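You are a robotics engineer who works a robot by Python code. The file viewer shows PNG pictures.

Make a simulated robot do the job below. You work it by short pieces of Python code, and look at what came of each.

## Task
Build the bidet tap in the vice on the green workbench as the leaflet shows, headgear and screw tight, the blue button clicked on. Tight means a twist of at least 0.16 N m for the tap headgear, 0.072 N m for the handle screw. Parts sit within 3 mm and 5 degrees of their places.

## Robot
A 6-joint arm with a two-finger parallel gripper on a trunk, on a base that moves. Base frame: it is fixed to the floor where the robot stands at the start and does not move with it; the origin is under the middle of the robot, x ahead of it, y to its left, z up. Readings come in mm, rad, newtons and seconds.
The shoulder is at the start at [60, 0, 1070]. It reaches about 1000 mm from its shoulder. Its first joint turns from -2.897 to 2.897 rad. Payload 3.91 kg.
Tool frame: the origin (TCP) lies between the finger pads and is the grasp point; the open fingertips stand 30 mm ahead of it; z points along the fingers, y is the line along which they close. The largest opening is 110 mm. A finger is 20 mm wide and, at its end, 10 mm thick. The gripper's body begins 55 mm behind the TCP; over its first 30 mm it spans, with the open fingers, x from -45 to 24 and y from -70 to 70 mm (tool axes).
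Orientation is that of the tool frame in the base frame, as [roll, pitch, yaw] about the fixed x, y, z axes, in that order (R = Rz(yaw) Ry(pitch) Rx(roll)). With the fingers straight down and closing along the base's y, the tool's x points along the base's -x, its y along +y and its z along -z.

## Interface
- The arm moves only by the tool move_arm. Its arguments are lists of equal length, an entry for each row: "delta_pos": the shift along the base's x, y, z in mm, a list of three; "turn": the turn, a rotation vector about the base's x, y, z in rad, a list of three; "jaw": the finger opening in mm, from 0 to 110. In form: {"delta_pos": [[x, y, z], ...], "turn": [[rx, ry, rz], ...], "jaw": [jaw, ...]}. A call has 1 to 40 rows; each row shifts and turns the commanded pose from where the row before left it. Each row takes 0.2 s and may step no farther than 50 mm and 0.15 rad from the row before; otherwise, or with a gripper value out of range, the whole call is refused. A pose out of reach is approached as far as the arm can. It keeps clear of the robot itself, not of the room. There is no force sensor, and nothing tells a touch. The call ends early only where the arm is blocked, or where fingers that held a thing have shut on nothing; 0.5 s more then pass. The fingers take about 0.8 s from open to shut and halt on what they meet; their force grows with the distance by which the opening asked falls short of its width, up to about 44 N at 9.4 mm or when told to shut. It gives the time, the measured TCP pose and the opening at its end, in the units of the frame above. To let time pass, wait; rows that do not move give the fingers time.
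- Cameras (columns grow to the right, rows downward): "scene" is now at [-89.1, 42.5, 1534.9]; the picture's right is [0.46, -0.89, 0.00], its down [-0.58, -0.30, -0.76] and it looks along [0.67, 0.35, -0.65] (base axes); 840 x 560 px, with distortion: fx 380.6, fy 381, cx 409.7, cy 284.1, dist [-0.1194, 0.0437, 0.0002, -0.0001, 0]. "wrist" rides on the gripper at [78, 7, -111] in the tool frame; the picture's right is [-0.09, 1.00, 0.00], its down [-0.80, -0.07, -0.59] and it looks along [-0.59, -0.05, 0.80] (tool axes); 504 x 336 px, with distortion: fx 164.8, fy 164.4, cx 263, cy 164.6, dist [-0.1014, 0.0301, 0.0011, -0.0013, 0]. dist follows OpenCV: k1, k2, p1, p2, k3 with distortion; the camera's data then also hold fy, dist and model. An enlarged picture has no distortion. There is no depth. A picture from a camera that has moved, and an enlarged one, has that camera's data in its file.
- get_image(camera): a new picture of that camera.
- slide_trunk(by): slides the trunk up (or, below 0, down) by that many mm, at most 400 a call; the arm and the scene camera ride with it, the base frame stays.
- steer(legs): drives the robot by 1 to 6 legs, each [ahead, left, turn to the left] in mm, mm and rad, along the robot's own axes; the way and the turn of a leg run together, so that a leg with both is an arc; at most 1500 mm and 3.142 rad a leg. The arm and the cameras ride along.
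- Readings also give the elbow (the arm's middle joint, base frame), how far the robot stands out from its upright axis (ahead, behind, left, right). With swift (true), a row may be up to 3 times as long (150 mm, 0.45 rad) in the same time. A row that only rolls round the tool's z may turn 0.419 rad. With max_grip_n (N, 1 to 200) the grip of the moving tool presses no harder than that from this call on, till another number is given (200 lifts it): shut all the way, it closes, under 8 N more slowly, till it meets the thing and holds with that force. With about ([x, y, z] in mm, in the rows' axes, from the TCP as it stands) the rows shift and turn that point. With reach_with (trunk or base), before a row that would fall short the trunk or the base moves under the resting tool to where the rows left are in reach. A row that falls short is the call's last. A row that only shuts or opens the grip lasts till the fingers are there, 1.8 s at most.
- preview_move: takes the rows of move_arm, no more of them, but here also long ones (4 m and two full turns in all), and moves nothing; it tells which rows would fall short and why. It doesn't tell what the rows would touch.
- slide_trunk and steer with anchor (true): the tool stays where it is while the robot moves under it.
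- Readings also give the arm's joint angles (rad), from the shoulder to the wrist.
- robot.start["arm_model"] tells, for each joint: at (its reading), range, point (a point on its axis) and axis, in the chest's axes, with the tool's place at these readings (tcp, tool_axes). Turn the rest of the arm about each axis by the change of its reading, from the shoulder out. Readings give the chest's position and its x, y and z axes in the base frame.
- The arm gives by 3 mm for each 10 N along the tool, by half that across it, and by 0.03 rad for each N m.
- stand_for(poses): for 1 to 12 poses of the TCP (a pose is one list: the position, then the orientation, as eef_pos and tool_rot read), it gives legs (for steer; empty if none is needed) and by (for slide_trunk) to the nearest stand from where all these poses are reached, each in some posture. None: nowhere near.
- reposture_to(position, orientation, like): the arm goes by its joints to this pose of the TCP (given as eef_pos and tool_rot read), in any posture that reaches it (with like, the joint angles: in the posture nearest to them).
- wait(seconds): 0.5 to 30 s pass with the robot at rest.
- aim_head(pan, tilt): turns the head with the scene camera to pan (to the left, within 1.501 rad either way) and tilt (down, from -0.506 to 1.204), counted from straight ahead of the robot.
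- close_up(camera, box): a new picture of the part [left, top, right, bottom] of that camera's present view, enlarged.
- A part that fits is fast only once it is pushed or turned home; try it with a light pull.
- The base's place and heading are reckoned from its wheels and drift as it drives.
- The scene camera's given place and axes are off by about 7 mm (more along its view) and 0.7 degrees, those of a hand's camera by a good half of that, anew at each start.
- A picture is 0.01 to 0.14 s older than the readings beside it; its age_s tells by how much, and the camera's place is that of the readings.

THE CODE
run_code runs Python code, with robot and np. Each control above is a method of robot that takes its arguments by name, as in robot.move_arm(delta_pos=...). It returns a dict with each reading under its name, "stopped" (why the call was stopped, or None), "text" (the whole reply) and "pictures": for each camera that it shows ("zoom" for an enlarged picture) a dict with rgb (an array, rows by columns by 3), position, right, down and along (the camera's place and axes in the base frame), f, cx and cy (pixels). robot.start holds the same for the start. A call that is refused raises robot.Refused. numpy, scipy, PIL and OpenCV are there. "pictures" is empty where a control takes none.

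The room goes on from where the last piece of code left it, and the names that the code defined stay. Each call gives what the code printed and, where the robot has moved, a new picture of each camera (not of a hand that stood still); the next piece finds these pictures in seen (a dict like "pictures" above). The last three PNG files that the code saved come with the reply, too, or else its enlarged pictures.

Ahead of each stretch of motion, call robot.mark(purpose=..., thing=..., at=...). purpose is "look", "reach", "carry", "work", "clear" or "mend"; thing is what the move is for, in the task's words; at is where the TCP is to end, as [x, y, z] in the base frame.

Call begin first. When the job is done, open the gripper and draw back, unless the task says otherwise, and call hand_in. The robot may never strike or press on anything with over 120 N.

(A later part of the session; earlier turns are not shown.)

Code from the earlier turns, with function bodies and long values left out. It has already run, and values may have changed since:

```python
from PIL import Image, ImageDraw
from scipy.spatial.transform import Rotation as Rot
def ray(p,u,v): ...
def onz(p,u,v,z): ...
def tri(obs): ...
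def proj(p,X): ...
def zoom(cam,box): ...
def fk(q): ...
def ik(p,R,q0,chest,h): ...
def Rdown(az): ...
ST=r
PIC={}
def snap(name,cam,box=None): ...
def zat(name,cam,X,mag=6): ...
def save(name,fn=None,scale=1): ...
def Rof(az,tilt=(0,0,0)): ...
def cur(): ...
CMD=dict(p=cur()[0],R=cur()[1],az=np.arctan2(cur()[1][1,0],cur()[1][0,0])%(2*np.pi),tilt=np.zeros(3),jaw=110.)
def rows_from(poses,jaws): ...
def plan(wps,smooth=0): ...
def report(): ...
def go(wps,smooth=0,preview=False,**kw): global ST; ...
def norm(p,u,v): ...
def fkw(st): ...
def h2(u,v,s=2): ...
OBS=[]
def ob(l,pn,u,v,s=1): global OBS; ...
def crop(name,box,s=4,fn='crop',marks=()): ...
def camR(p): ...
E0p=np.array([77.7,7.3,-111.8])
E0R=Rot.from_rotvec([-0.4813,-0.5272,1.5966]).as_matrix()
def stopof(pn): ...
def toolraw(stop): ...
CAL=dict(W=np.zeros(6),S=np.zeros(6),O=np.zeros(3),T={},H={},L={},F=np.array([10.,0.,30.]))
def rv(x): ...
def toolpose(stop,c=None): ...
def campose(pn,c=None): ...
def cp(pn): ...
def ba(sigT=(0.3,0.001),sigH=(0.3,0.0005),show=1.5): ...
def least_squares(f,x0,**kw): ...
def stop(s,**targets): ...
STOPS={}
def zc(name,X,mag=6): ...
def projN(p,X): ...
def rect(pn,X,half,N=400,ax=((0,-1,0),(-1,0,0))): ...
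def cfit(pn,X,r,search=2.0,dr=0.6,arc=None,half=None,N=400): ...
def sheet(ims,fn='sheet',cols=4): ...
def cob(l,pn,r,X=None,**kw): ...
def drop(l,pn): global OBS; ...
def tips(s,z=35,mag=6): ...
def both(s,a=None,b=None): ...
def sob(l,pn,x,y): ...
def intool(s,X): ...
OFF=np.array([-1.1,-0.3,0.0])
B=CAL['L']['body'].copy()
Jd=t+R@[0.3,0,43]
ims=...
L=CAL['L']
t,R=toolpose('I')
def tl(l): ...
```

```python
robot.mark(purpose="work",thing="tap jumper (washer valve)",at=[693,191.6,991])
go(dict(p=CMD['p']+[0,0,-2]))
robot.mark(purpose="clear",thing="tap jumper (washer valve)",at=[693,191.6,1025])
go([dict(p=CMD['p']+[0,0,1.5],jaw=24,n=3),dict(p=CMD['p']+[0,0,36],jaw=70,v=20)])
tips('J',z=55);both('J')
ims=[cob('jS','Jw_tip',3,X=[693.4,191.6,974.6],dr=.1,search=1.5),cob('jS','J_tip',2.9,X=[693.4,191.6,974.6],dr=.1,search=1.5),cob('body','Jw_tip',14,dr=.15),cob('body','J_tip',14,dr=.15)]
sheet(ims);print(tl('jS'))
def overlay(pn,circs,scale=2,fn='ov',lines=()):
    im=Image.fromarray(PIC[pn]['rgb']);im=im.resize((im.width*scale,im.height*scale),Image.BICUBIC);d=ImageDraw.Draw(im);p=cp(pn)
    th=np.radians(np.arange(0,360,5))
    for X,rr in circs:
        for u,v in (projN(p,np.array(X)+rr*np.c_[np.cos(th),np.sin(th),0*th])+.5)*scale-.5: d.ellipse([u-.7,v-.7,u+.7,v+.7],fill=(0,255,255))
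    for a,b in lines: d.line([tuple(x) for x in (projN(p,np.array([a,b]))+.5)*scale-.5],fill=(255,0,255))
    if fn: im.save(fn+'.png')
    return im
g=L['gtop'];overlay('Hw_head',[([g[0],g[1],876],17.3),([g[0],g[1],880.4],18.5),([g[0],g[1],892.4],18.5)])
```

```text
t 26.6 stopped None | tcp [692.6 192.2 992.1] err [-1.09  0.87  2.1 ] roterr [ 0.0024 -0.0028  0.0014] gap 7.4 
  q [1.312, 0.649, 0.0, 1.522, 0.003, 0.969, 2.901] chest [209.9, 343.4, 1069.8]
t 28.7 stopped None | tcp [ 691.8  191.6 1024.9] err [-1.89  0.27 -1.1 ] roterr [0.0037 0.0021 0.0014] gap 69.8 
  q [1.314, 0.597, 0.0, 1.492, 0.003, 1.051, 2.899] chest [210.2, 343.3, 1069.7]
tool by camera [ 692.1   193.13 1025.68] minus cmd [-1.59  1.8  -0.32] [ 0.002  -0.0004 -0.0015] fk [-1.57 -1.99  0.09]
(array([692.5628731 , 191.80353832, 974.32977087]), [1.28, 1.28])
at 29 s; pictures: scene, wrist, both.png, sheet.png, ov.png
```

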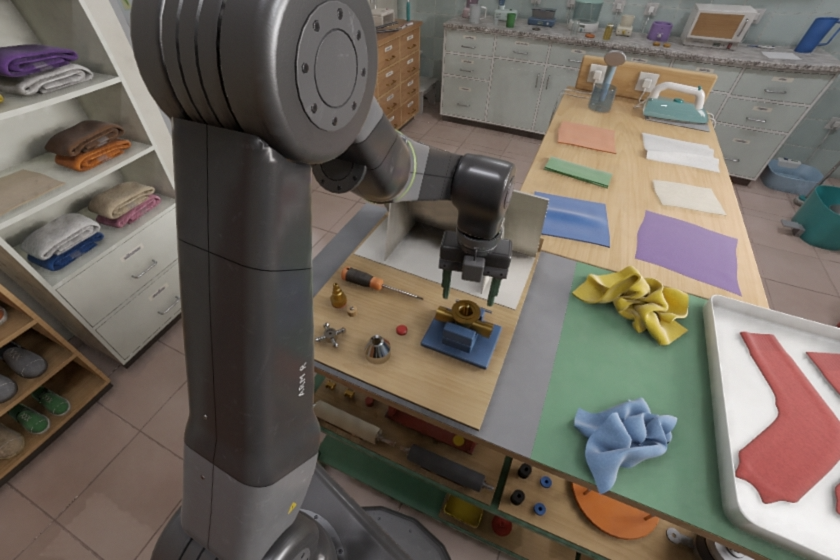

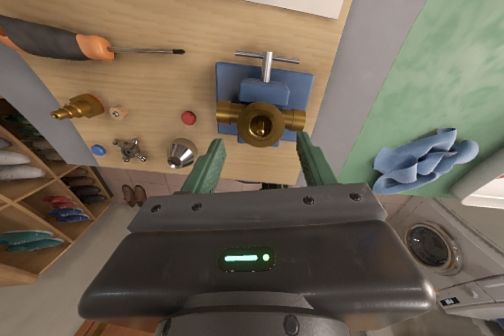

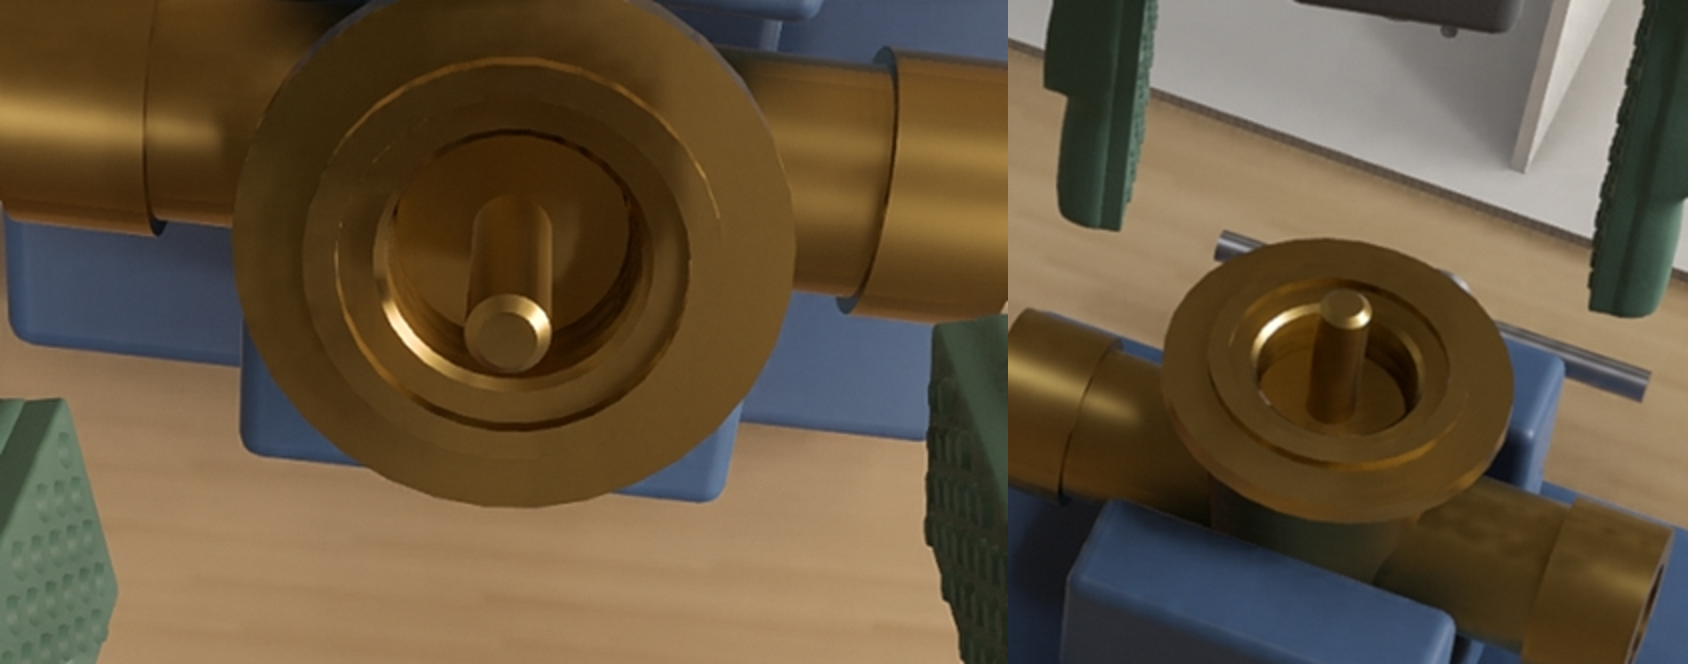

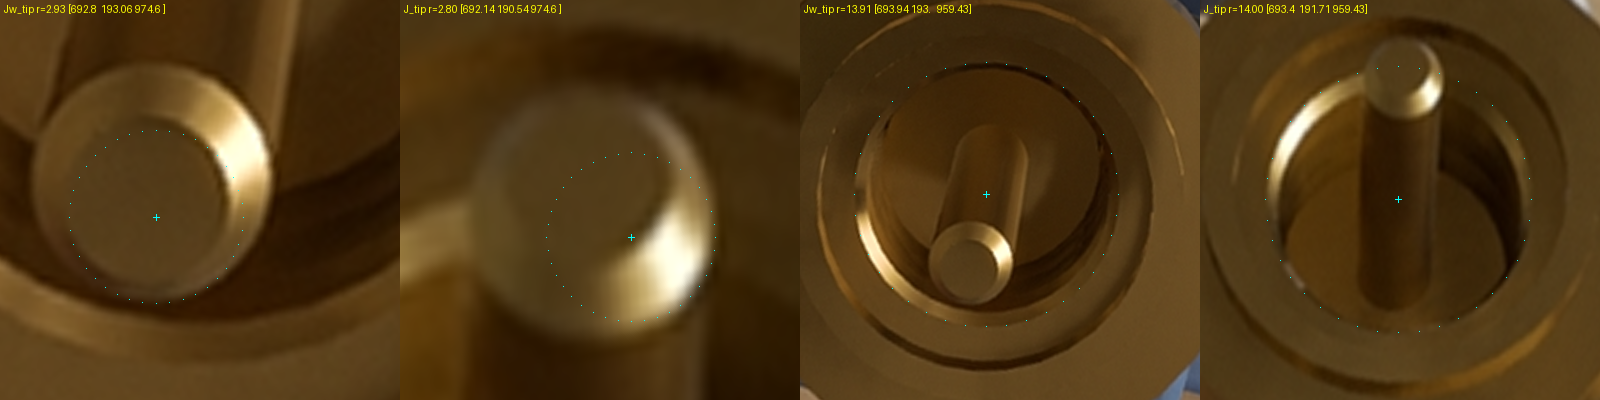

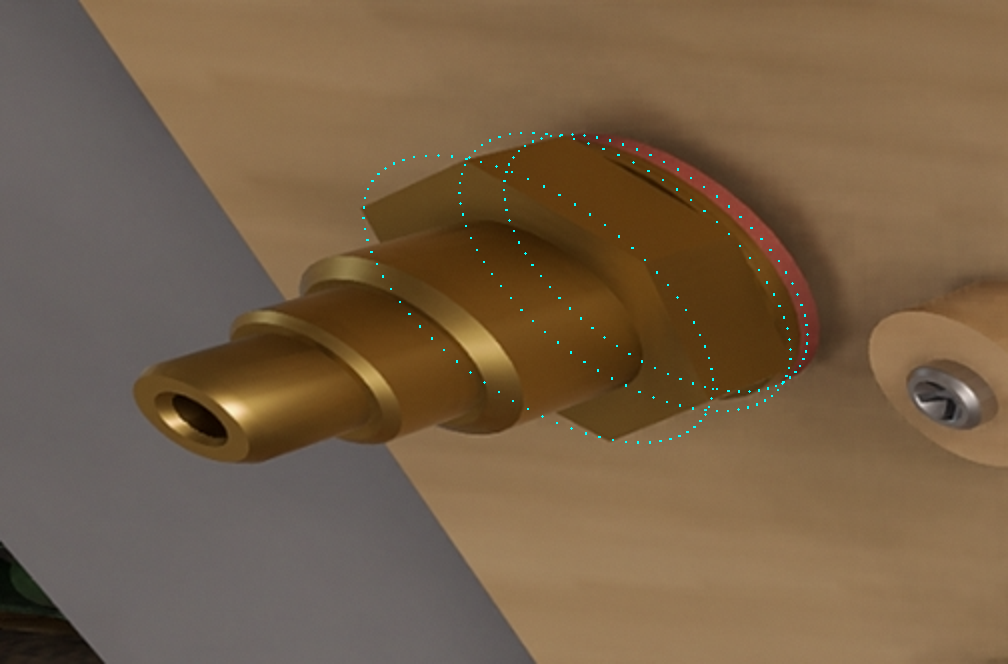

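```python
drop('jS','Jw_tip');drop('jS','J_tip')
OFF=np.array([-1.1,0.3,-0.25]);ROFF=np.array([.0006,0,-.001]);CONTACT={'D'}
def toolraw(stop):
    p=PIC[stop+'w'];R=camR(p)@E0R.T;t=np.array(p['position'])-R@E0p
    if stop in STOPS and stop not in CONTACT:
        c=STOPS[stop][0];t2=c['p']+OFF;R2=rv(ROFF)@c['R']
        if np.linalg.norm(t2-t)<3.5:
            t=.4*t+.6*t2;R=rv(.6*Rot.from_matrix(R2@R.T).as_rotvec())@R
    return t,R
ba(sigT=(.5,.0012));L=CAL['L'];g=L['gtop']
for s in 'CEGHIJ': print(s,(toolpose(s)[0]-STOPS[s][0]['p']).round(2),Rot.from_matrix(toolpose(s)[1]@STOPS[s][0]['R'].T).as_rotvec().round(4))
robot.mark(purpose="reach",thing="tap headgear",at=[g[0],g[1],911])
go([dict(p=np.array([g[0],g[1]-4,1000])-OFF,az=np.radians(205),tilt=[0,0,0]),dict(p=np.array([g[0],g[1],955])-OFF,az=np.radians(219),v=22),dict(p=np.array([g[0],g[1],930])-OFF,v=14)],smooth=2)
tips('K',z=22);both('K')
```

```text
cost 37.5 nobs 87
W [ 2.2442  3.3287  0.4866  0.0018 -0.0073  0.0054] +- [0.2313 0.1765 0.3803 0.001  0.0013 0.001 ]
S [-1.9259 -0.3943 18.2874 -0.0039 -0.0022 -0.0006] O [-6.084 -8.363 -0.007] F [ 9.73  0.9  29.91]
  blue [659.2  531.79 879.57] +- [0.5  0.68 0.77]
  body [693.45 191.82 959.1 ] +- [0.26 0.23 0.49]
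  gtop [742.15 468.84 932.71] +- [0.42 0.57 0.64]
  htop [649.75 458.48 886.76] +- [0.43 0.52 0.69]
  jH [694.01 192.14 971.55] +- [0.31 0.26 0.55]
  jHt [693.97 192.11 996.51] +- [0.31 0.26 0.52]
  jIt [693.   191.97 974.88] +- [0.5  0.4  0.75]
  jdisc [577.93 169.6  875.78] +- [0.51 0.38 0.89]
  jdisc2 [579.74 188.58 875.94] +- [0.34 0.29 0.61]
  jtop [578.62 169.79 900.54] +- [0.48 0.34 0.73]
  jtop2 [579.96 188.56 901.42] +- [0.35 0.3  0.58]
  red [690.82 316.89 880.08] +- [0.32 0.34 0.62]
  screw [722.55 432.68 886.2 ] +- [0.42 0.52 0.71]
  stop [629.56 353.98 911.82] +- [0.33 0.35 0.56]
  res ('F-+', 'E_tip') [ 0.  -1.6]
C [-0.63 -0.2   0.69] [-0.0007  0.0002 -0.0022]
E [-1.19  0.19 -0.48] [ 0.0001 -0.0003 -0.0008]
G [-1.4   0.05 -0.48] [ 0.0008  0.0002 -0.0009]
H [-0.52  0.42 -0.43] [ 0.0015 -0.0003 -0.0006]
I [-1.2   0.53 -0.23] [ 0.0013 -0.0002 -0.0007]
J [-1.76  0.66 -0.09] [ 0.0011  0.     -0.0012]
t 35.9 stopped None | tcp [742.7 468.7 929.2] err [-0.55  0.16 -1.05] roterr [-0.0039  0.0007  0.0019] gap 69.8 
  q [0.745, 0.775, 0.0, 1.524, -0.005, 0.845, -0.405] chest [212.0, 343.6, 1069.7]
tool by camera [741.59 466.55 930.31] minus cmd [-1.66 -1.99  0.06] [-0.0044  0.0031  0.0034] fk [ 0.96  0.78 -0.73]
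at 36 s; pictures: scene, wrist, both.png
```

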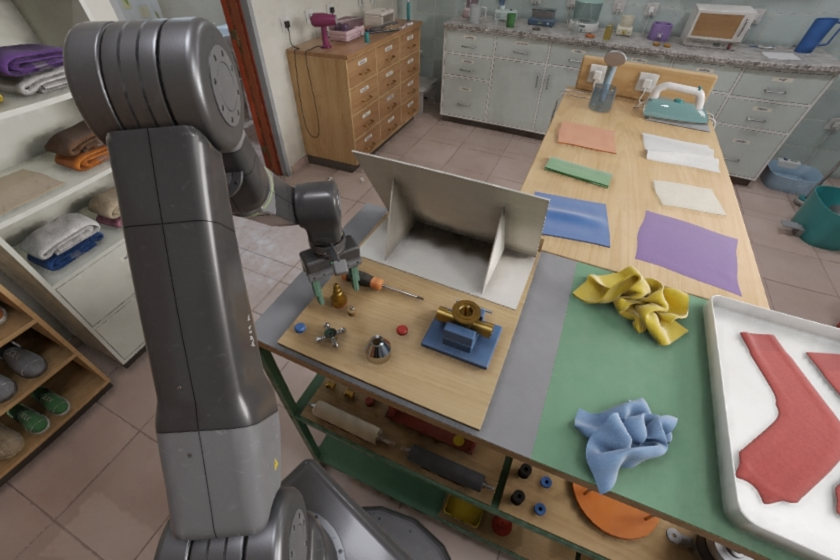

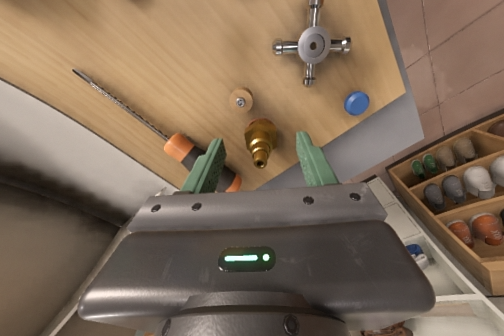

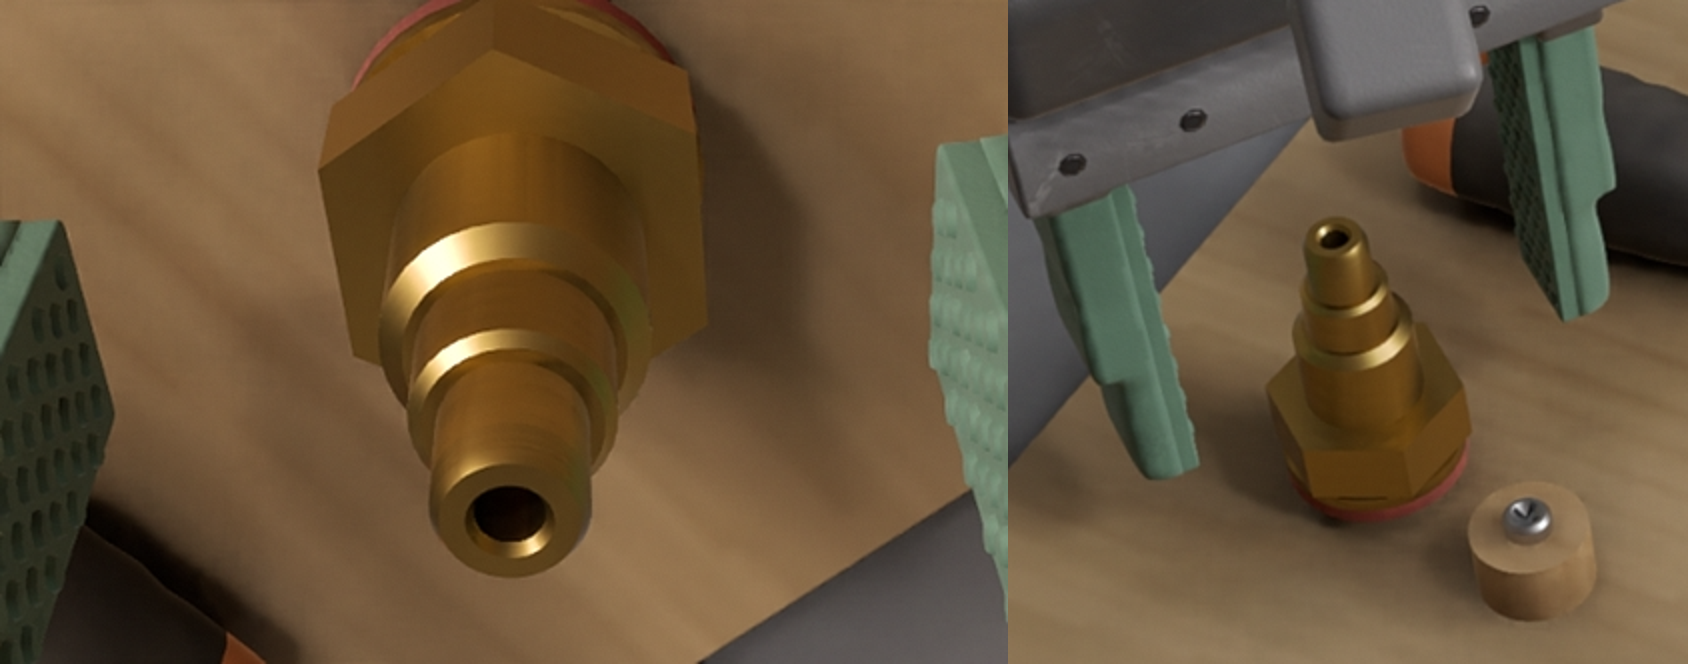

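```python
CONTACT.add('K')
zc('Kw_screw',L['screw']);zc('Kw_handle',L['htop']-[0,0,6],3.5);zc('Kw_hub',L['htop']);zc('Kw_blue',L['blue']);zc('K_left',[680,480,890]);zc('K_vice',[690,250,920]);snap('Kw_sd','wrist',[60,60,255,190])
ims=[cob('gtop','Kw_tip',4.95,dr=.2),cob('gtop','K_tip',4.95,dr=.1,search=1),cob('htop','Kw_hub',13,dr=.2),cob('blue','Kw_blue',9.05,dr=.2),cob('htop','K_left',13,dr=.2),cob('blue','K_left',9.05,dr=.2),cob('body','K_vice',14,dr=.1),cob('red','K_vice',9.05,dr=.2)]
for pn in ('Kw_screw','K_tip','Hw_screw','Cw_left'): ims.append(cob('holder',pn,10,X=L['screw']-[0,0,3.5],dr=.6))
ob('F+-','Kw_tip',62,220,2);ob('F--','Kw_tip',115,413,2);ob('F++','Kw_tip',937,145,2);sob('F+-','K_tip',1564,321)
sheet(ims);ba(sigT=(.6,.0015));L=CAL['L']
t,R=toolpose('K');print(t-CMD['p'],Rot.from_matrix(R@CMD['R'].T).as_rotvec(),intool('K',L['gtop']))
V=np.array([onz(cp('Kw_tip'),*h2(u,v),L['gtop'][2]-40.5) for u,v in ((319,171),(493,50),(695,134),(707,326),(353,355))])
Vt=np.array([intool('K',v) for v in V]);print(Vt.round(2));V-=L['gtop'];print(np.hypot(V[:,0],V[:,1]).round(1),np.degrees(np.arctan2(V[:,1],V[:,0])).round(1)%60)
save('Kw_screw',scale=2);save('Kw_handle',scale=2)
```

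```text
cost 45.8 nobs 103
W [ 2.1988  3.2829  0.6248  0.0017 -0.0076  0.0052] +- [0.2433 0.1729 0.3704 0.0009 0.0013 0.0009]
S [-1.689  -0.2226 19.2546 -0.0037 -0.0021 -0.0012] O [-5.926 -8.489 -0.007] F [ 9.67  0.83 29.9 ]
  blue [658.88 530.89 880.08] +- [0.41 0.53 0.64]
  body [693.34 191.64 959.4 ] +- [0.28 0.24 0.48]
  gtop [741.8  468.18 933.04] +- [0.37 0.43 0.55]
  holder [721.99 432.74 882.64] +- [0.35 0.4  0.61]
  htop [649.58 457.77 887.11] +- [0.36 0.42 0.58]
  jH [693.92 191.96 971.81] +- [0.33 0.28 0.55]
  jHt [693.88 191.94 996.71] +- [0.33 0.28 0.53]
  jIt [693.04 191.89 975.01] +- [0.55 0.43 0.8 ]
  jdisc [577.97 169.38 876.33] +- [0.52 0.39 0.87]
  jdisc2 [579.82 188.35 876.33] +- [0.35 0.31 0.6 ]
  jtop [578.67 169.56 900.97] +- [0.49 0.35 0.72]
  jtop2 [580.03 188.34 901.75] +- [0.36 0.32 0.59]
  red [690.62 316.43 880.58] +- [0.3  0.3  0.55]
  screw [722.23 432.04 886.63] +- [0.38 0.43 0.62]
  stop [629.46 353.47 912.2 ] +- [0.31 0.31 0.51]
[-1.16288891 -1.06206651  0.21722635] [-0.00412484  0.00283674  0.00255787] [-0.20470259  0.72716457 -2.57766334]
[[  8.07 -15.3   37.99]
 [ 17.48   0.62  38.01]
 [  8.55  16.73  37.94]
 [-10.19  16.96  37.85]
 [-10.31 -15.18  37.9 ]]
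[18.2 17.9 18.3 18.9 18.8] [41.4 39.7 38.5 38.  41. ]
at 36 s; pictures: sheet.png, Kw_screw.png, Kw_handle.png
```

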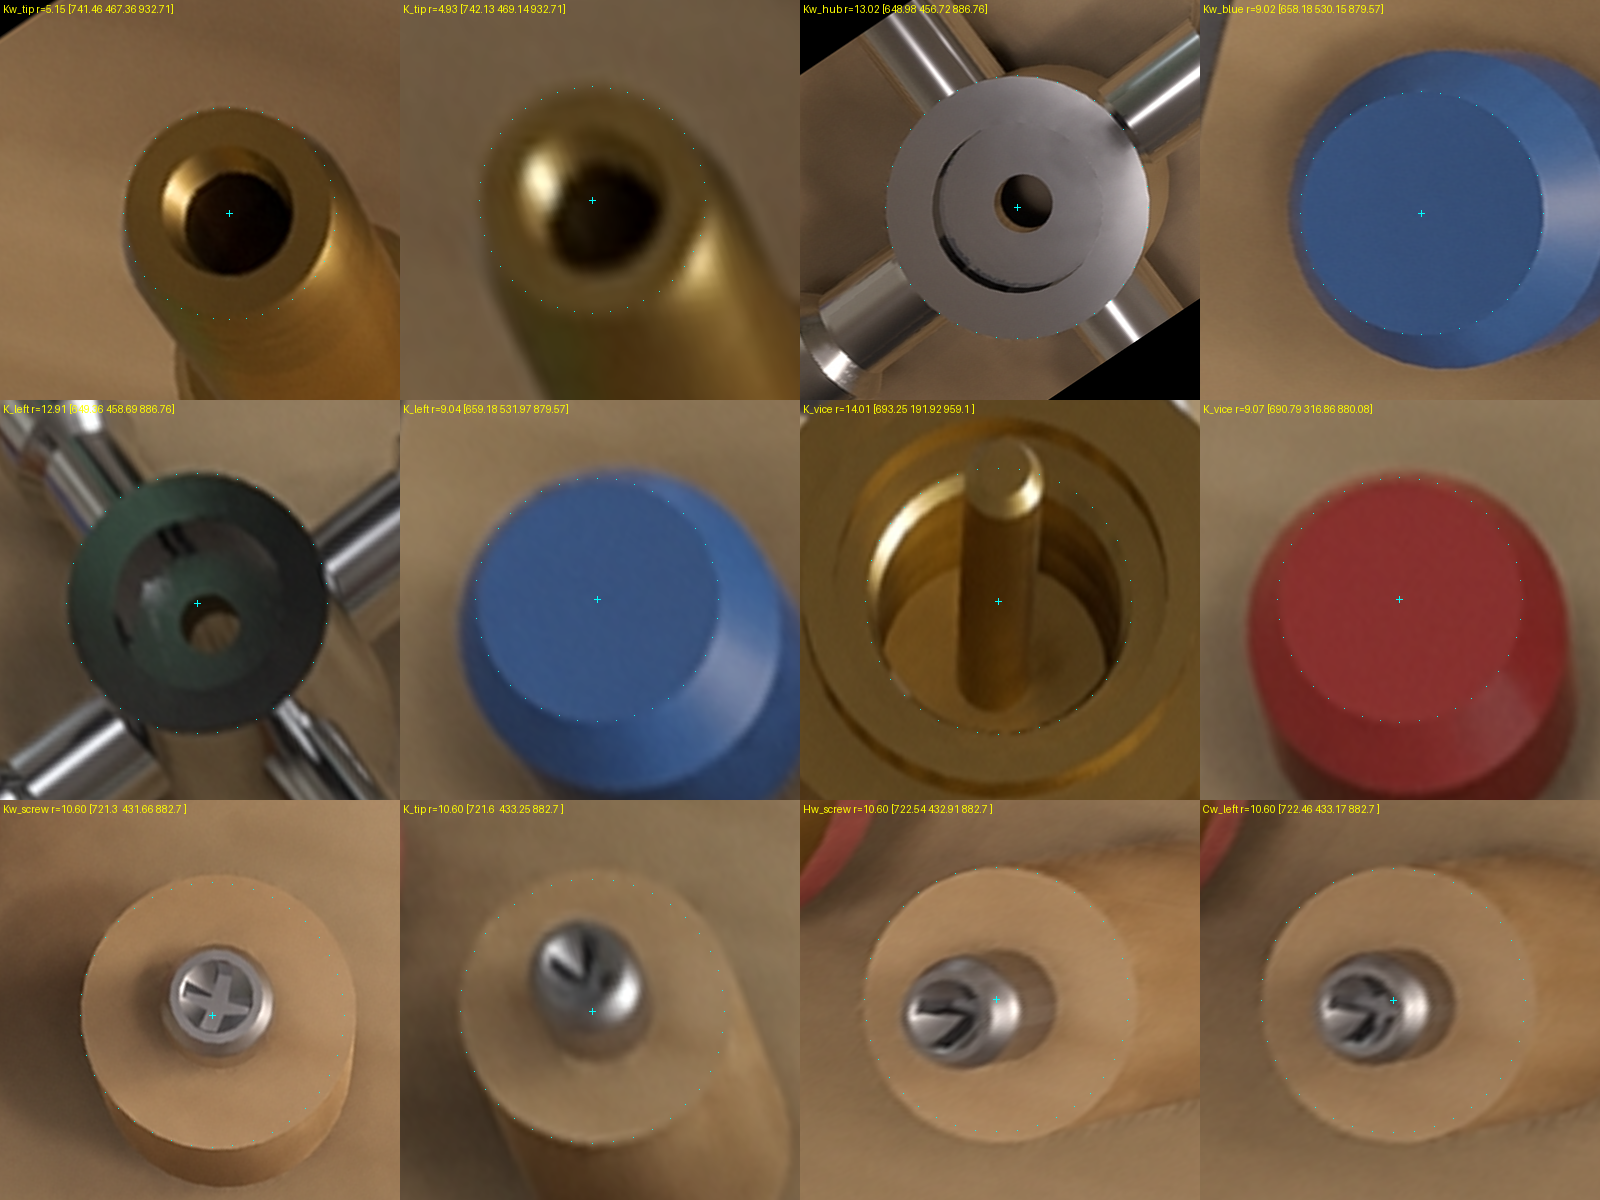

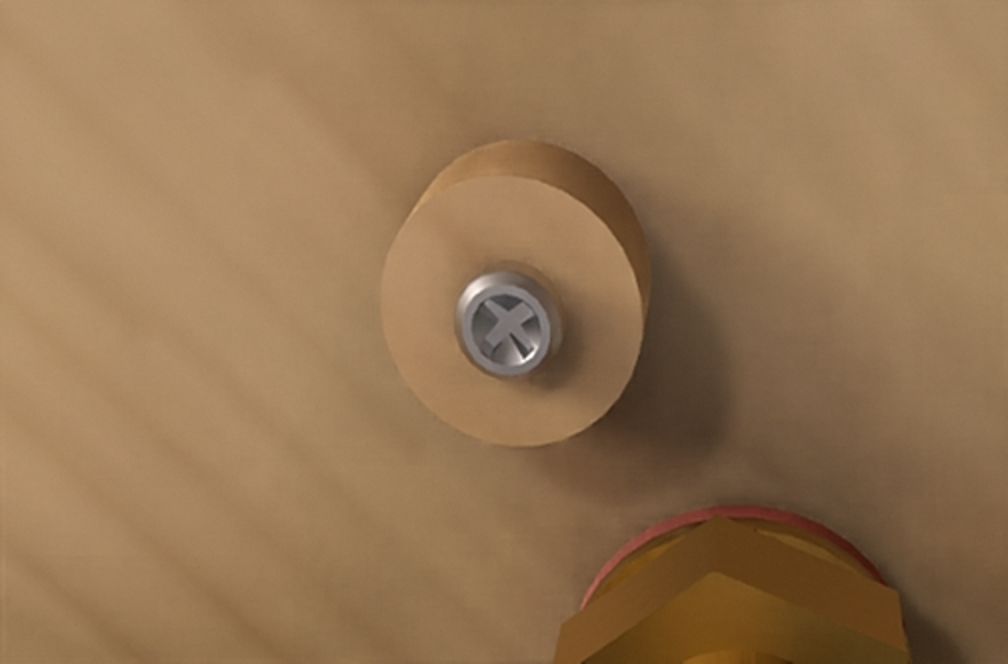

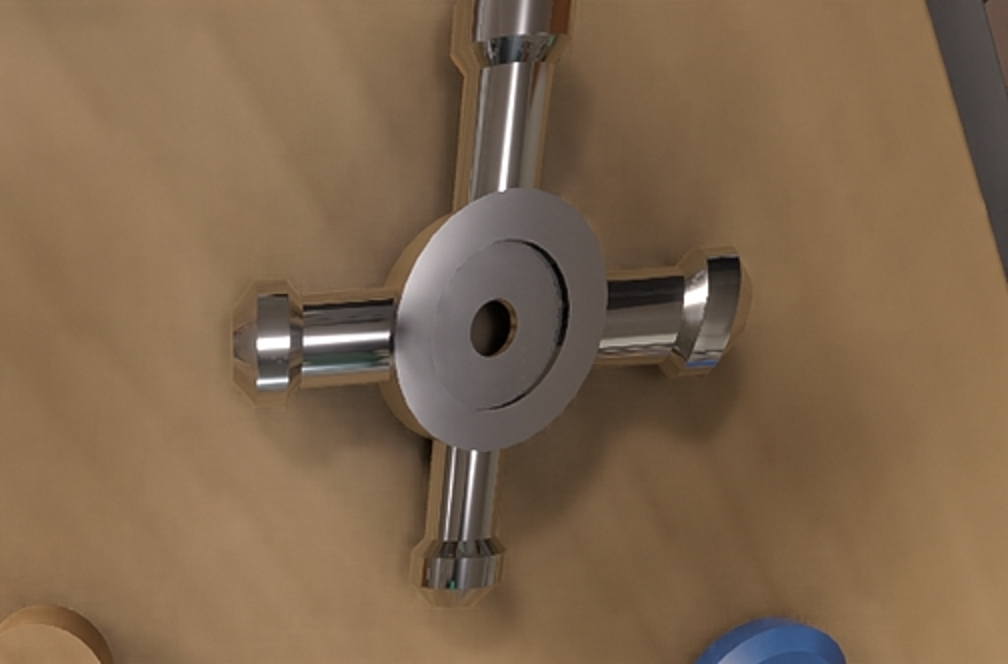

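```python
for pn in ('Kw_screw','K_tip','Hw_screw','Cw_left'): cob('holder',pn,11,dr=.3)
d=R@[-.4,.75,0];d[2]=-19.5
go(dict(p=CMD['p']+d,az=np.radians(219.4),tilt=[.003,-.002,0],jaw=46,v=10))
tips('M',z=12);Y,rr,I=cfit('Mw_tip',L['gtop'],5,dr=.2);e=intool('M',Y);print(e,rr)
assert np.linalg.norm(e[:2])<1.2
go(dict(jaw=0),max_grip_n=12)
assert 29<ST['finger_gap']<33
B=L['body'].copy()
robot.mark(purpose="carry",thing="tap headgear",at=[B[0],B[1],1000])
p0=CMD['p'].copy()
go([dict(p=p0+[0,0,45],v=25),dict(p=p0+[-12,-70,125],az=np.radians(252)),dict(p=np.array([B[0],B[1],1042])-OFF,az=np.radians(325),tilt=[0,0,0]),dict(p=np.array([B[0],B[1],1021])-OFF,az=np.radians(330),v=10)],smooth=1)
tips('N',z=40);both('N')
```

```text
t 37.6 stopped None | tcp [741.9 468.7 911.6] err [-1.19 -0.67  0.85] roterr [ 0.0036 -0.0004  0.0029] gap 48.3 
  q [0.749, 0.808, 0.0, 1.532, 0.007, 0.798, -0.422] chest [212.0, 343.7, 1069.7]
tool by camera [740.87 467.82 911.64] minus cmd [-2.22 -1.55  0.89] [0.0043 0.0034 0.0035] fk [ 1.74 -0.58 -0.97]
[  2.27907641  -1.66073649 -22.10333385] 4.800200459379737
Traceback (most recent call last):
  File "code28", line 6, in <module>
    assert np.linalg.norm(e[:2])<1.2
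           ^^^^^^^^^^^^^^^^^^^^^^^^^
AssertionError
at 38 s; pictures: scene, wrist, 143_zoom.png, 144_zoom.png
```

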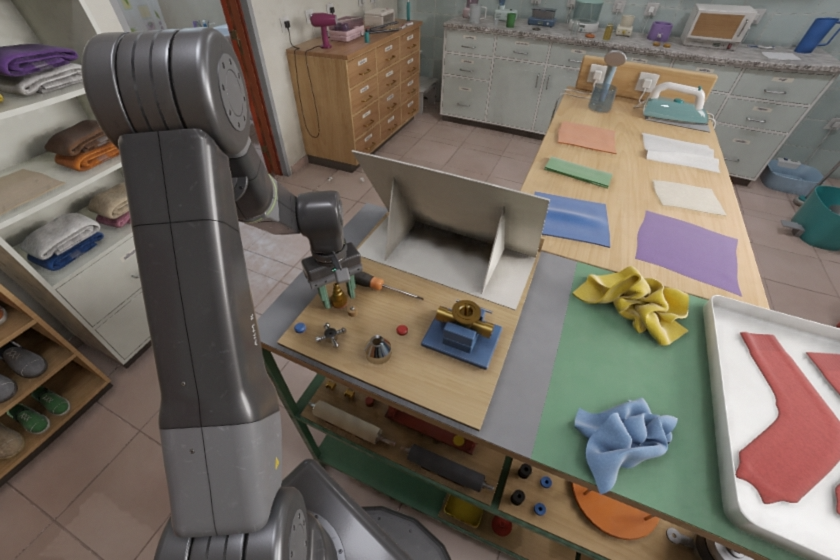

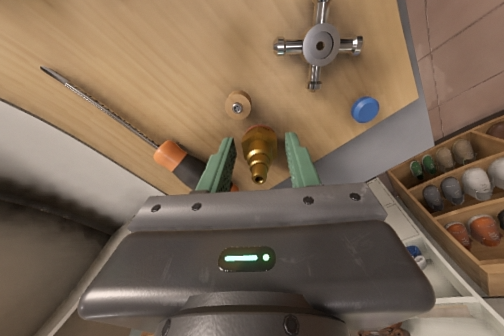

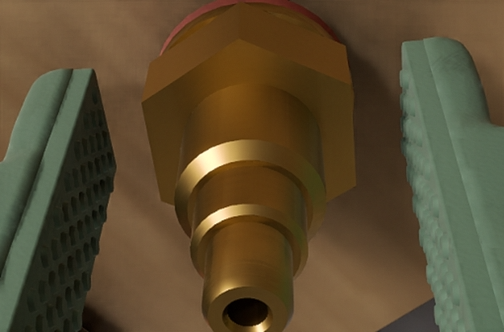

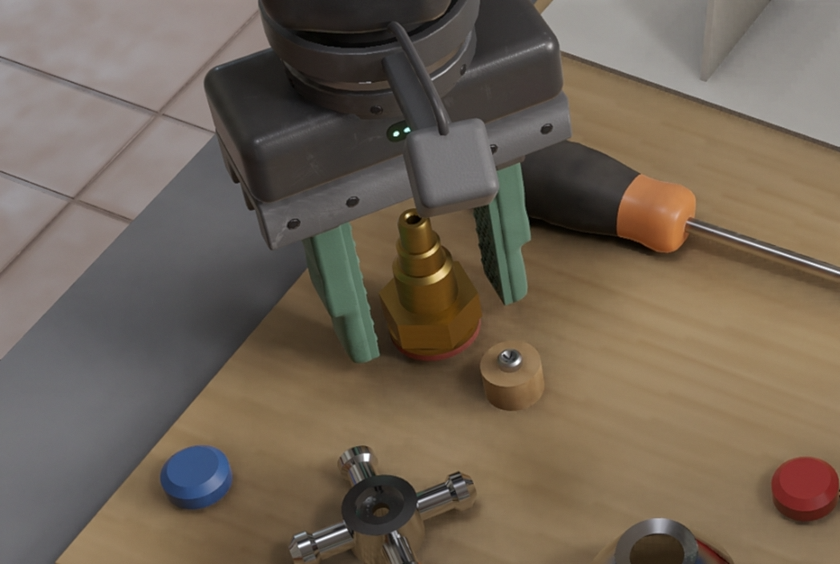

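```python
CONTACT.add('M');t,R=toolpose('M');zc('Mw_top',t+R@[0,0,-3]);Y,rr,I=cfit('Mw_top',L['gtop'],5.1,dr=.2);print(intool('M',Y),rr)
V=np.array([intool('M',onz(cp('Mw_tip'),u,v,L['gtop'][2]-40.0)) for u,v in ((141.5,102),(239,40),(353,87),(356.5,186),(162,201))]);print(V.round(2),V[[0,2,3,4]].mean(0))
sheet([I])
```

```text
[ -0.72025034   0.01057633 -21.40542521] 4.9995300551837065
[[  8.95 -16.    18.46]
 [ 17.84   0.04  18.53]
 [  8.44  16.4   18.67]
 [ -9.86  16.22  18.73]
 [ -9.76 -15.85  18.53]] [-0.55684507  0.19152558 18.59626664]
at 38 s; pictures: sheet.png
```

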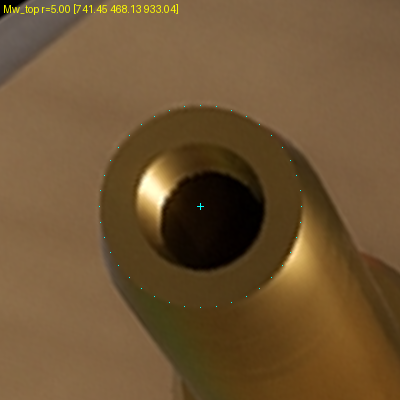

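```python
cob('gtop','Mw_top',5.0,dr=.1)
go(dict(jaw=0),max_grip_n=12)
assert 29<ST['finger_gap']<33
B=L['body'].copy()
robot.mark(purpose="carry",thing="tap headgear",at=[B[0],B[1],1000])
p0=CMD['p'].copy()
go([dict(p=p0+[0,0,45],v=25),dict(p=p0+[-12,-70,125],az=np.radians(252)),dict(p=np.array([B[0],B[1],1042])-OFF,az=np.radians(325),tilt=[0,0,0]),dict(p=np.array([B[0]+.5,B[1]-.3,1021])-OFF,az=np.radians(330),v=10)],smooth=1)
CONTACT.add('N');t,R=tips('N',z=45);zc('Nw_top',t+R@[0,0,-3]);both('N')
ims=[cob('gN','Nw_top',5,X=t+R@[-.7,0,-21.4],dr=.2),cob('gN','N_tip',5,X=t+R@[-.7,0,-21.4],dr=.1,search=1.5),cob('body','Nw_tip',14,dr=.1,arc=[(30,150)]),cob('body','N_tip',14,dr=.1,arc=[(170,370)])]
for pn in ('Cw_body','J_tip','Nw_tip','N_tip'): ims.append(cfit(pn,B-[0,0,.5],29,dr=.5,arc=[(-20,200)] if pn=='Nw_tip' else None)[2])
sheet(ims)
```

```text
t 39.2 stopped None | tcp [741.7 468.4 910.4] err [-1.39 -0.97 -0.35] roterr [0.0045 0.0017 0.003 ] gap 32.0 
  q [0.747, 0.808, 0.0, 1.531, 0.007, 0.801, -0.422] chest [212.0, 343.7, 1069.7]
t 43.8 stopped None | tcp [ 694.7  190.5 1020.9] err [-0.24 -0.54 -0.35] roterr [0.0035 0.0049 0.0006] gap 32.0 
  q [1.314, 0.609, 0.0, 1.485, 0.0, 1.051, -2.911] chest [210.4, 342.8, 1070.5]
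tool by camera [ 695.38  190.91 1021.77] minus cmd [ 0.45 -0.13  0.52] [ 0.0029  0.0052 -0.0002] fk [-2.38 -1.44  1.04]
at 44 s; pictures: scene, wrist, both.png, sheet.png
```

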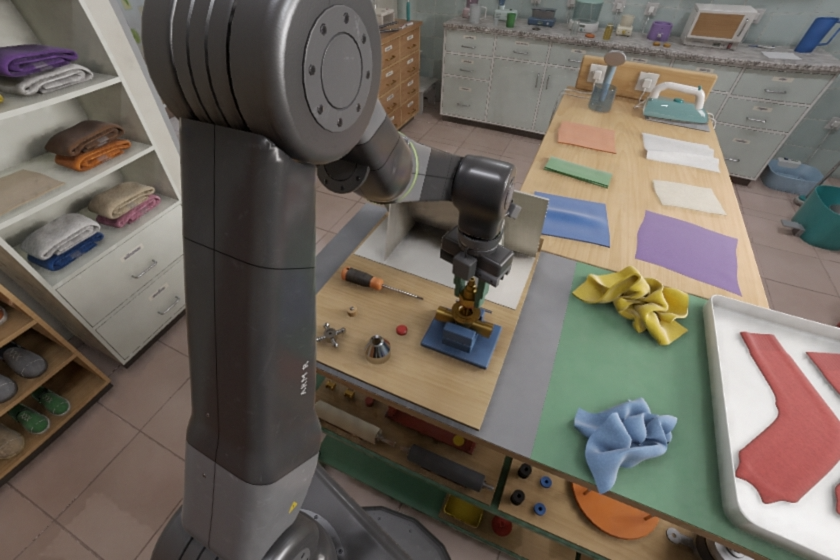

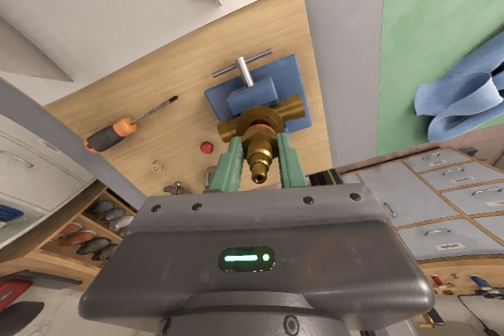

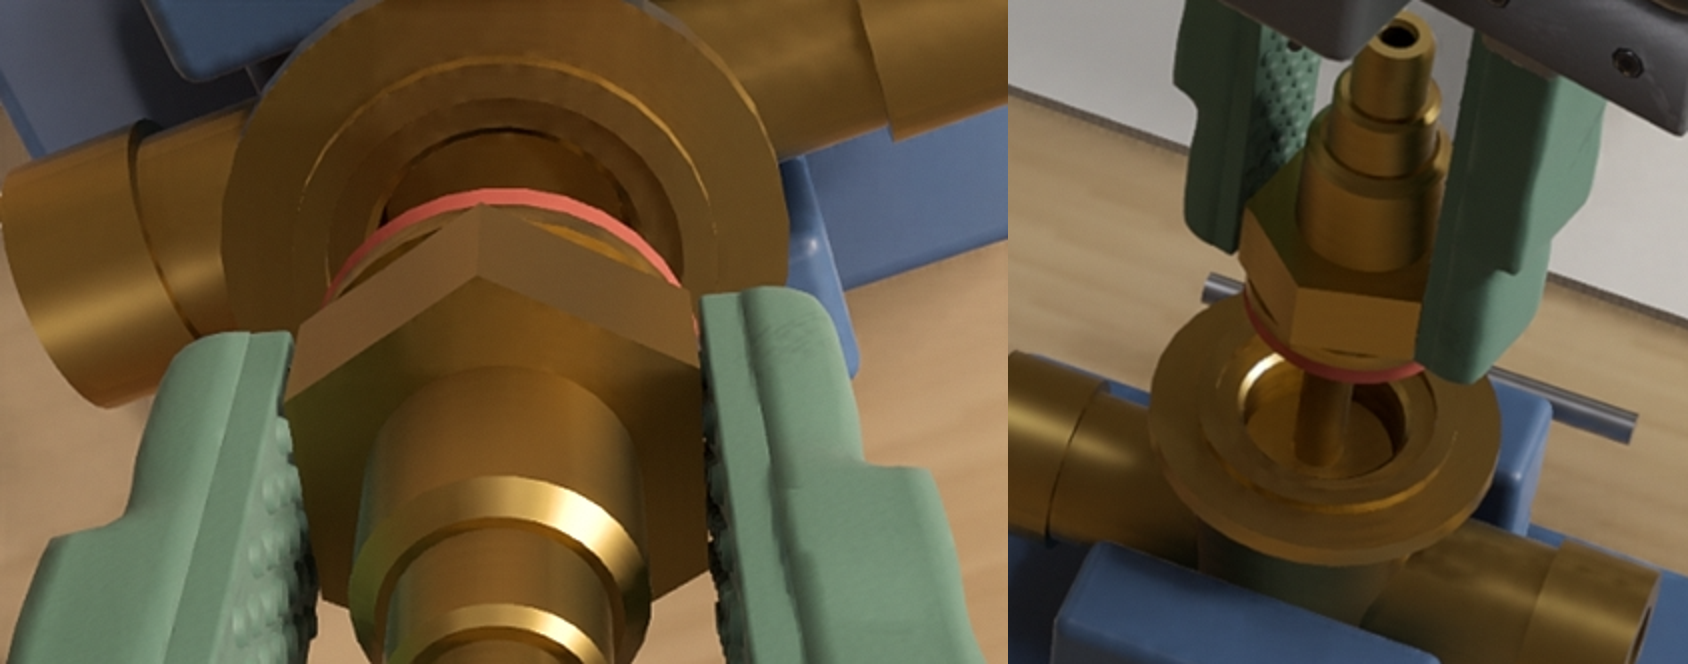

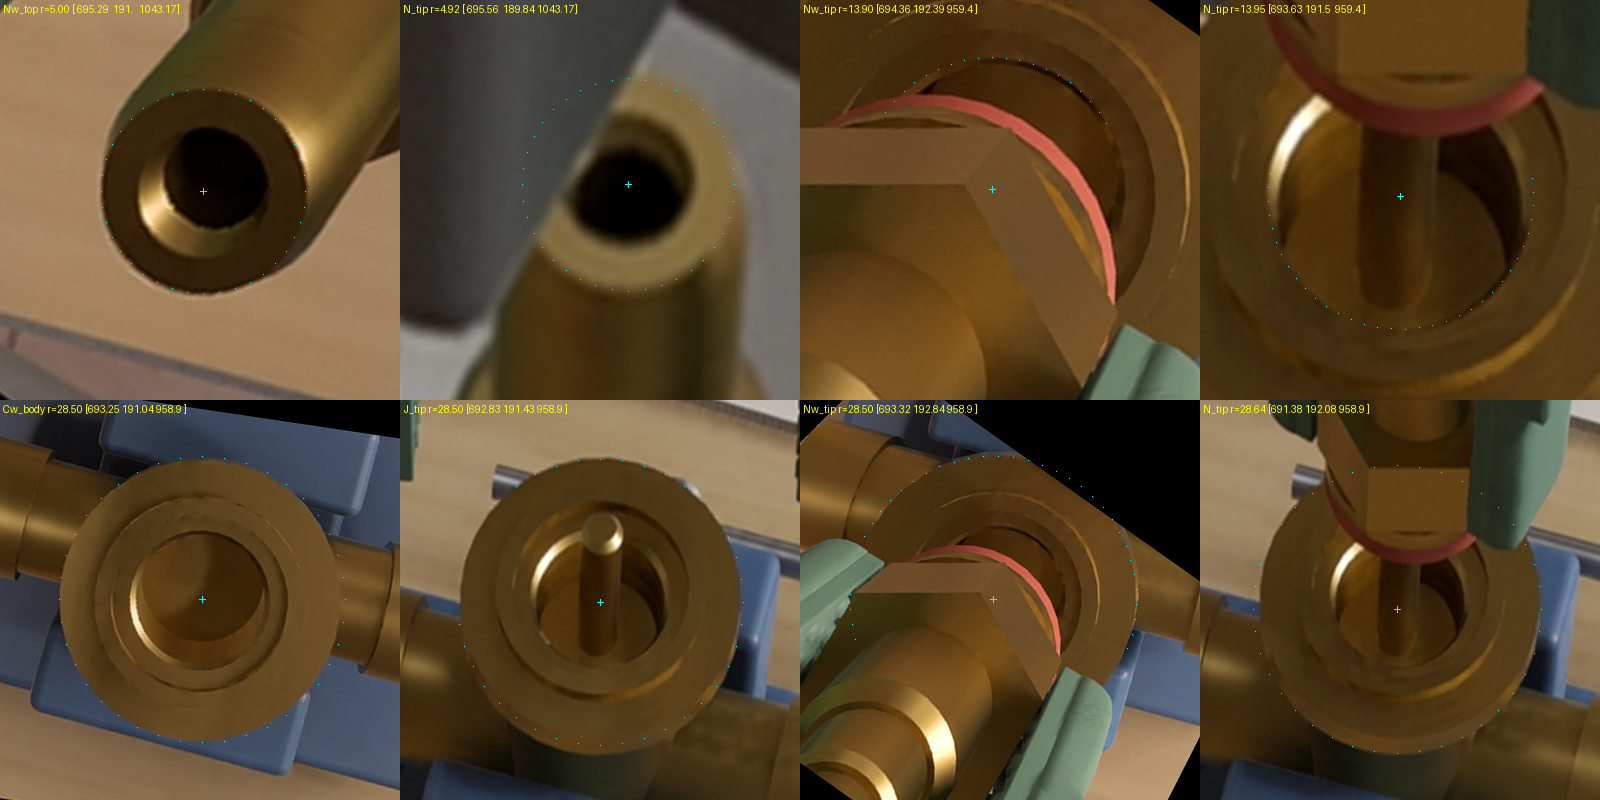

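```python
ob('F+-','Nw_tip',291,332,2);ob('F++','Nw_tip',700,295,2);sob('F--','N_tip',1237,252);sob('F-+','N_tip',1416,358)
ba(sigT=(.7,.0015));L=CAL['L'];t,R=toolpose('N');B=L['body'].copy()
print('tool-cmd',t-CMD['p'],Rot.from_matrix(R@CMD['R'].T).as_rotvec())
print('top in tool',intool('N',L['gN']),'body in tool',intool('N',B))
V=np.array([onz(cp('Nw_tip'),*h2(u,v),L['gN'][2]-40.0) for u,v in ((287,401),(478,277),(700,375))]);print([intool('N',v).round(2) for v in V])
hc=V[0]+V[2]-V[1];print('hex centre',hc-B,'top',L['gN']-B)
ims=[cfit(pn,t+R@[-.6,0,36],17.3,dr=.5,search=1,arc=arc) for pn,arc in (('Nw_tip',[(0,115)]),('N_tip',[(200,310)]))];print([(i[0]-B,i[1]) for i in ims]);sheet([i[2] for i in ims])
```

```text
cost 47.8 nobs 112
W [ 2.0423  3.2495  0.6615  0.0015 -0.0069  0.0052] +- [0.2453 0.17   0.3698 0.0009 0.0014 0.0009]
S [-1.5412 -0.3765 19.4454 -0.004  -0.0025 -0.0014] O [-5.797 -8.638 -0.007] F [ 9.65  0.79 29.9 ]
  blue [658.9  531.06 879.83] +- [0.4  0.53 0.64]
  body [693.46 191.77 959.2 ] +- [0.28 0.25 0.47]
  gN [ 694.71  190.17 1043.68] +- [0.36 0.32 0.52]
  gtop [741.84 468.33 932.84] +- [0.37 0.42 0.55]
  holder [721.94 432.3  882.85] +- [0.35 0.39 0.61]
  htop [649.57 457.89 886.9 ] +- [0.35 0.41 0.58]
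  jH [694.03 192.08 971.63] +- [0.33 0.29 0.55]
  jHt [693.98 192.06 996.56] +- [0.34 0.28 0.52]
  jIt [693.02 192.   974.96] +- [0.6  0.46 0.84]
  jdisc [578.12 169.47 876.08] +- [0.52 0.39 0.87]
  jdisc2 [579.89 188.41 876.21] +- [0.36 0.33 0.61]
  jtop [578.82 169.66 900.77] +- [0.49 0.36 0.72]
  jtop2 [580.11 188.4  901.66] +- [0.37 0.33 0.6 ]
  red [690.73 316.57 880.31] +- [0.3  0.29 0.55]
  screw [722.3  432.21 886.37] +- [0.38 0.42 0.62]
  stop [629.54 353.58 911.97] +- [0.3  0.31 0.51]
tool-cmd [-0.1681227  -0.97154173  0.99480184] [ 0.00278666  0.00546193 -0.00031714]
top in tool [ -0.2349207   -0.04645289 -21.4316622 ] body in tool [-1.59725782 -0.83083232 63.05300022]
[array([  9.39, -15.81,  18.51]), array([18.37,  0.01, 18.46]), array([ 8.7 , 15.96, 18.52])]
hex centre [ 0.89457238 -1.61807977 44.47498196] top [ 1.24858441 -1.59620135 84.47498196]
[(array([ 2.00564514, -2.13273063, 27.04664975]), np.float64(16.80209156432406)), (array([ 0.02297151, -1.45445967, 27.04664975]), np.float64(17.03179482548698))]
at 44 s; pictures: sheet.png
```

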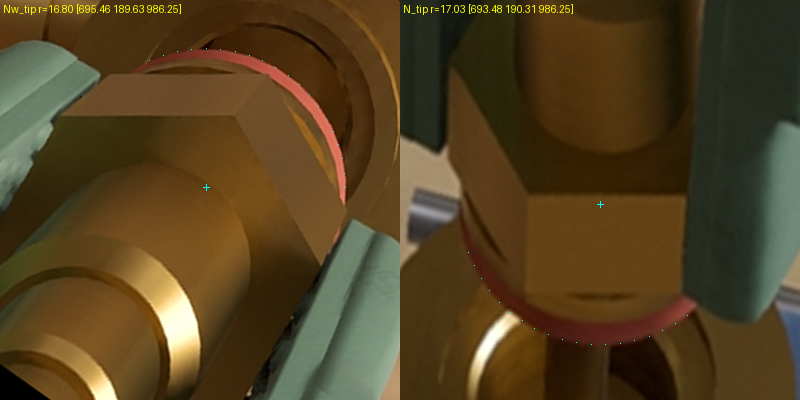

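```python
p0=CMD['p']+[-1.0,1.5,0]
go([dict(p=p0+[0,0,-3],tilt=[-.001,-.003,0],n=2),dict(p=p0+[0,0,-19],v=5)])
def hstop(s):
    CONTACT.add(s);t,R=tips(s,z=30);zc(s+'w_top',t+R@[0,0,-3]);zc(s+'w_fl',B+R[:,0]*12,5)
    a=cfit(s+'_tip',t+R@[-.25,0,-21.43],4.95,dr=.05,search=1.5)
    return t,R,a
t,R,a=hstop('P');both('P')
ims=[cob('gP','Pw_top',5,X=t+R@[-.25,0,-21.4],dr=.2),cob('gP','P_tip',5,X=t+R@[-.25,0,-21.4],dr=.1,search=1.5)]
for pn,arc in (('Pw_fl',[(-40,150)]),('Nw_tip',[(-40,0),(110,170)]),('Cw_body',None)): ims.append(cfit(pn,B,28,dr=.1,arc=arc)[2])
sheet(ims,cols=5);print(tl('gP'),B)
```

```text
t 45.4 stopped None | tcp [ 691.5  192.1 1001. ] err [-2.44 -0.44 -1.25] roterr [ 0.0056  0.0038 -0.0004] gap 31.9 
  q [1.311, 0.634, 0.0, 1.513, 0.003, 0.993, -2.909] chest [210.3, 342.6, 1070.5]
tool by camera [ 691.96  192.18 1001.73] minus cmd [-1.98 -0.36 -0.52] [0.0039 0.0029 0.0003] fk [-0.1  -0.6   0.79]
(array([ 691.50463333,  191.8549    , 1022.1467821 ]), [0.88, 0.88]) [693.45665392 191.76746844 959.20250291]
at 45 s; pictures: scene, wrist, both.png, sheet.png
```

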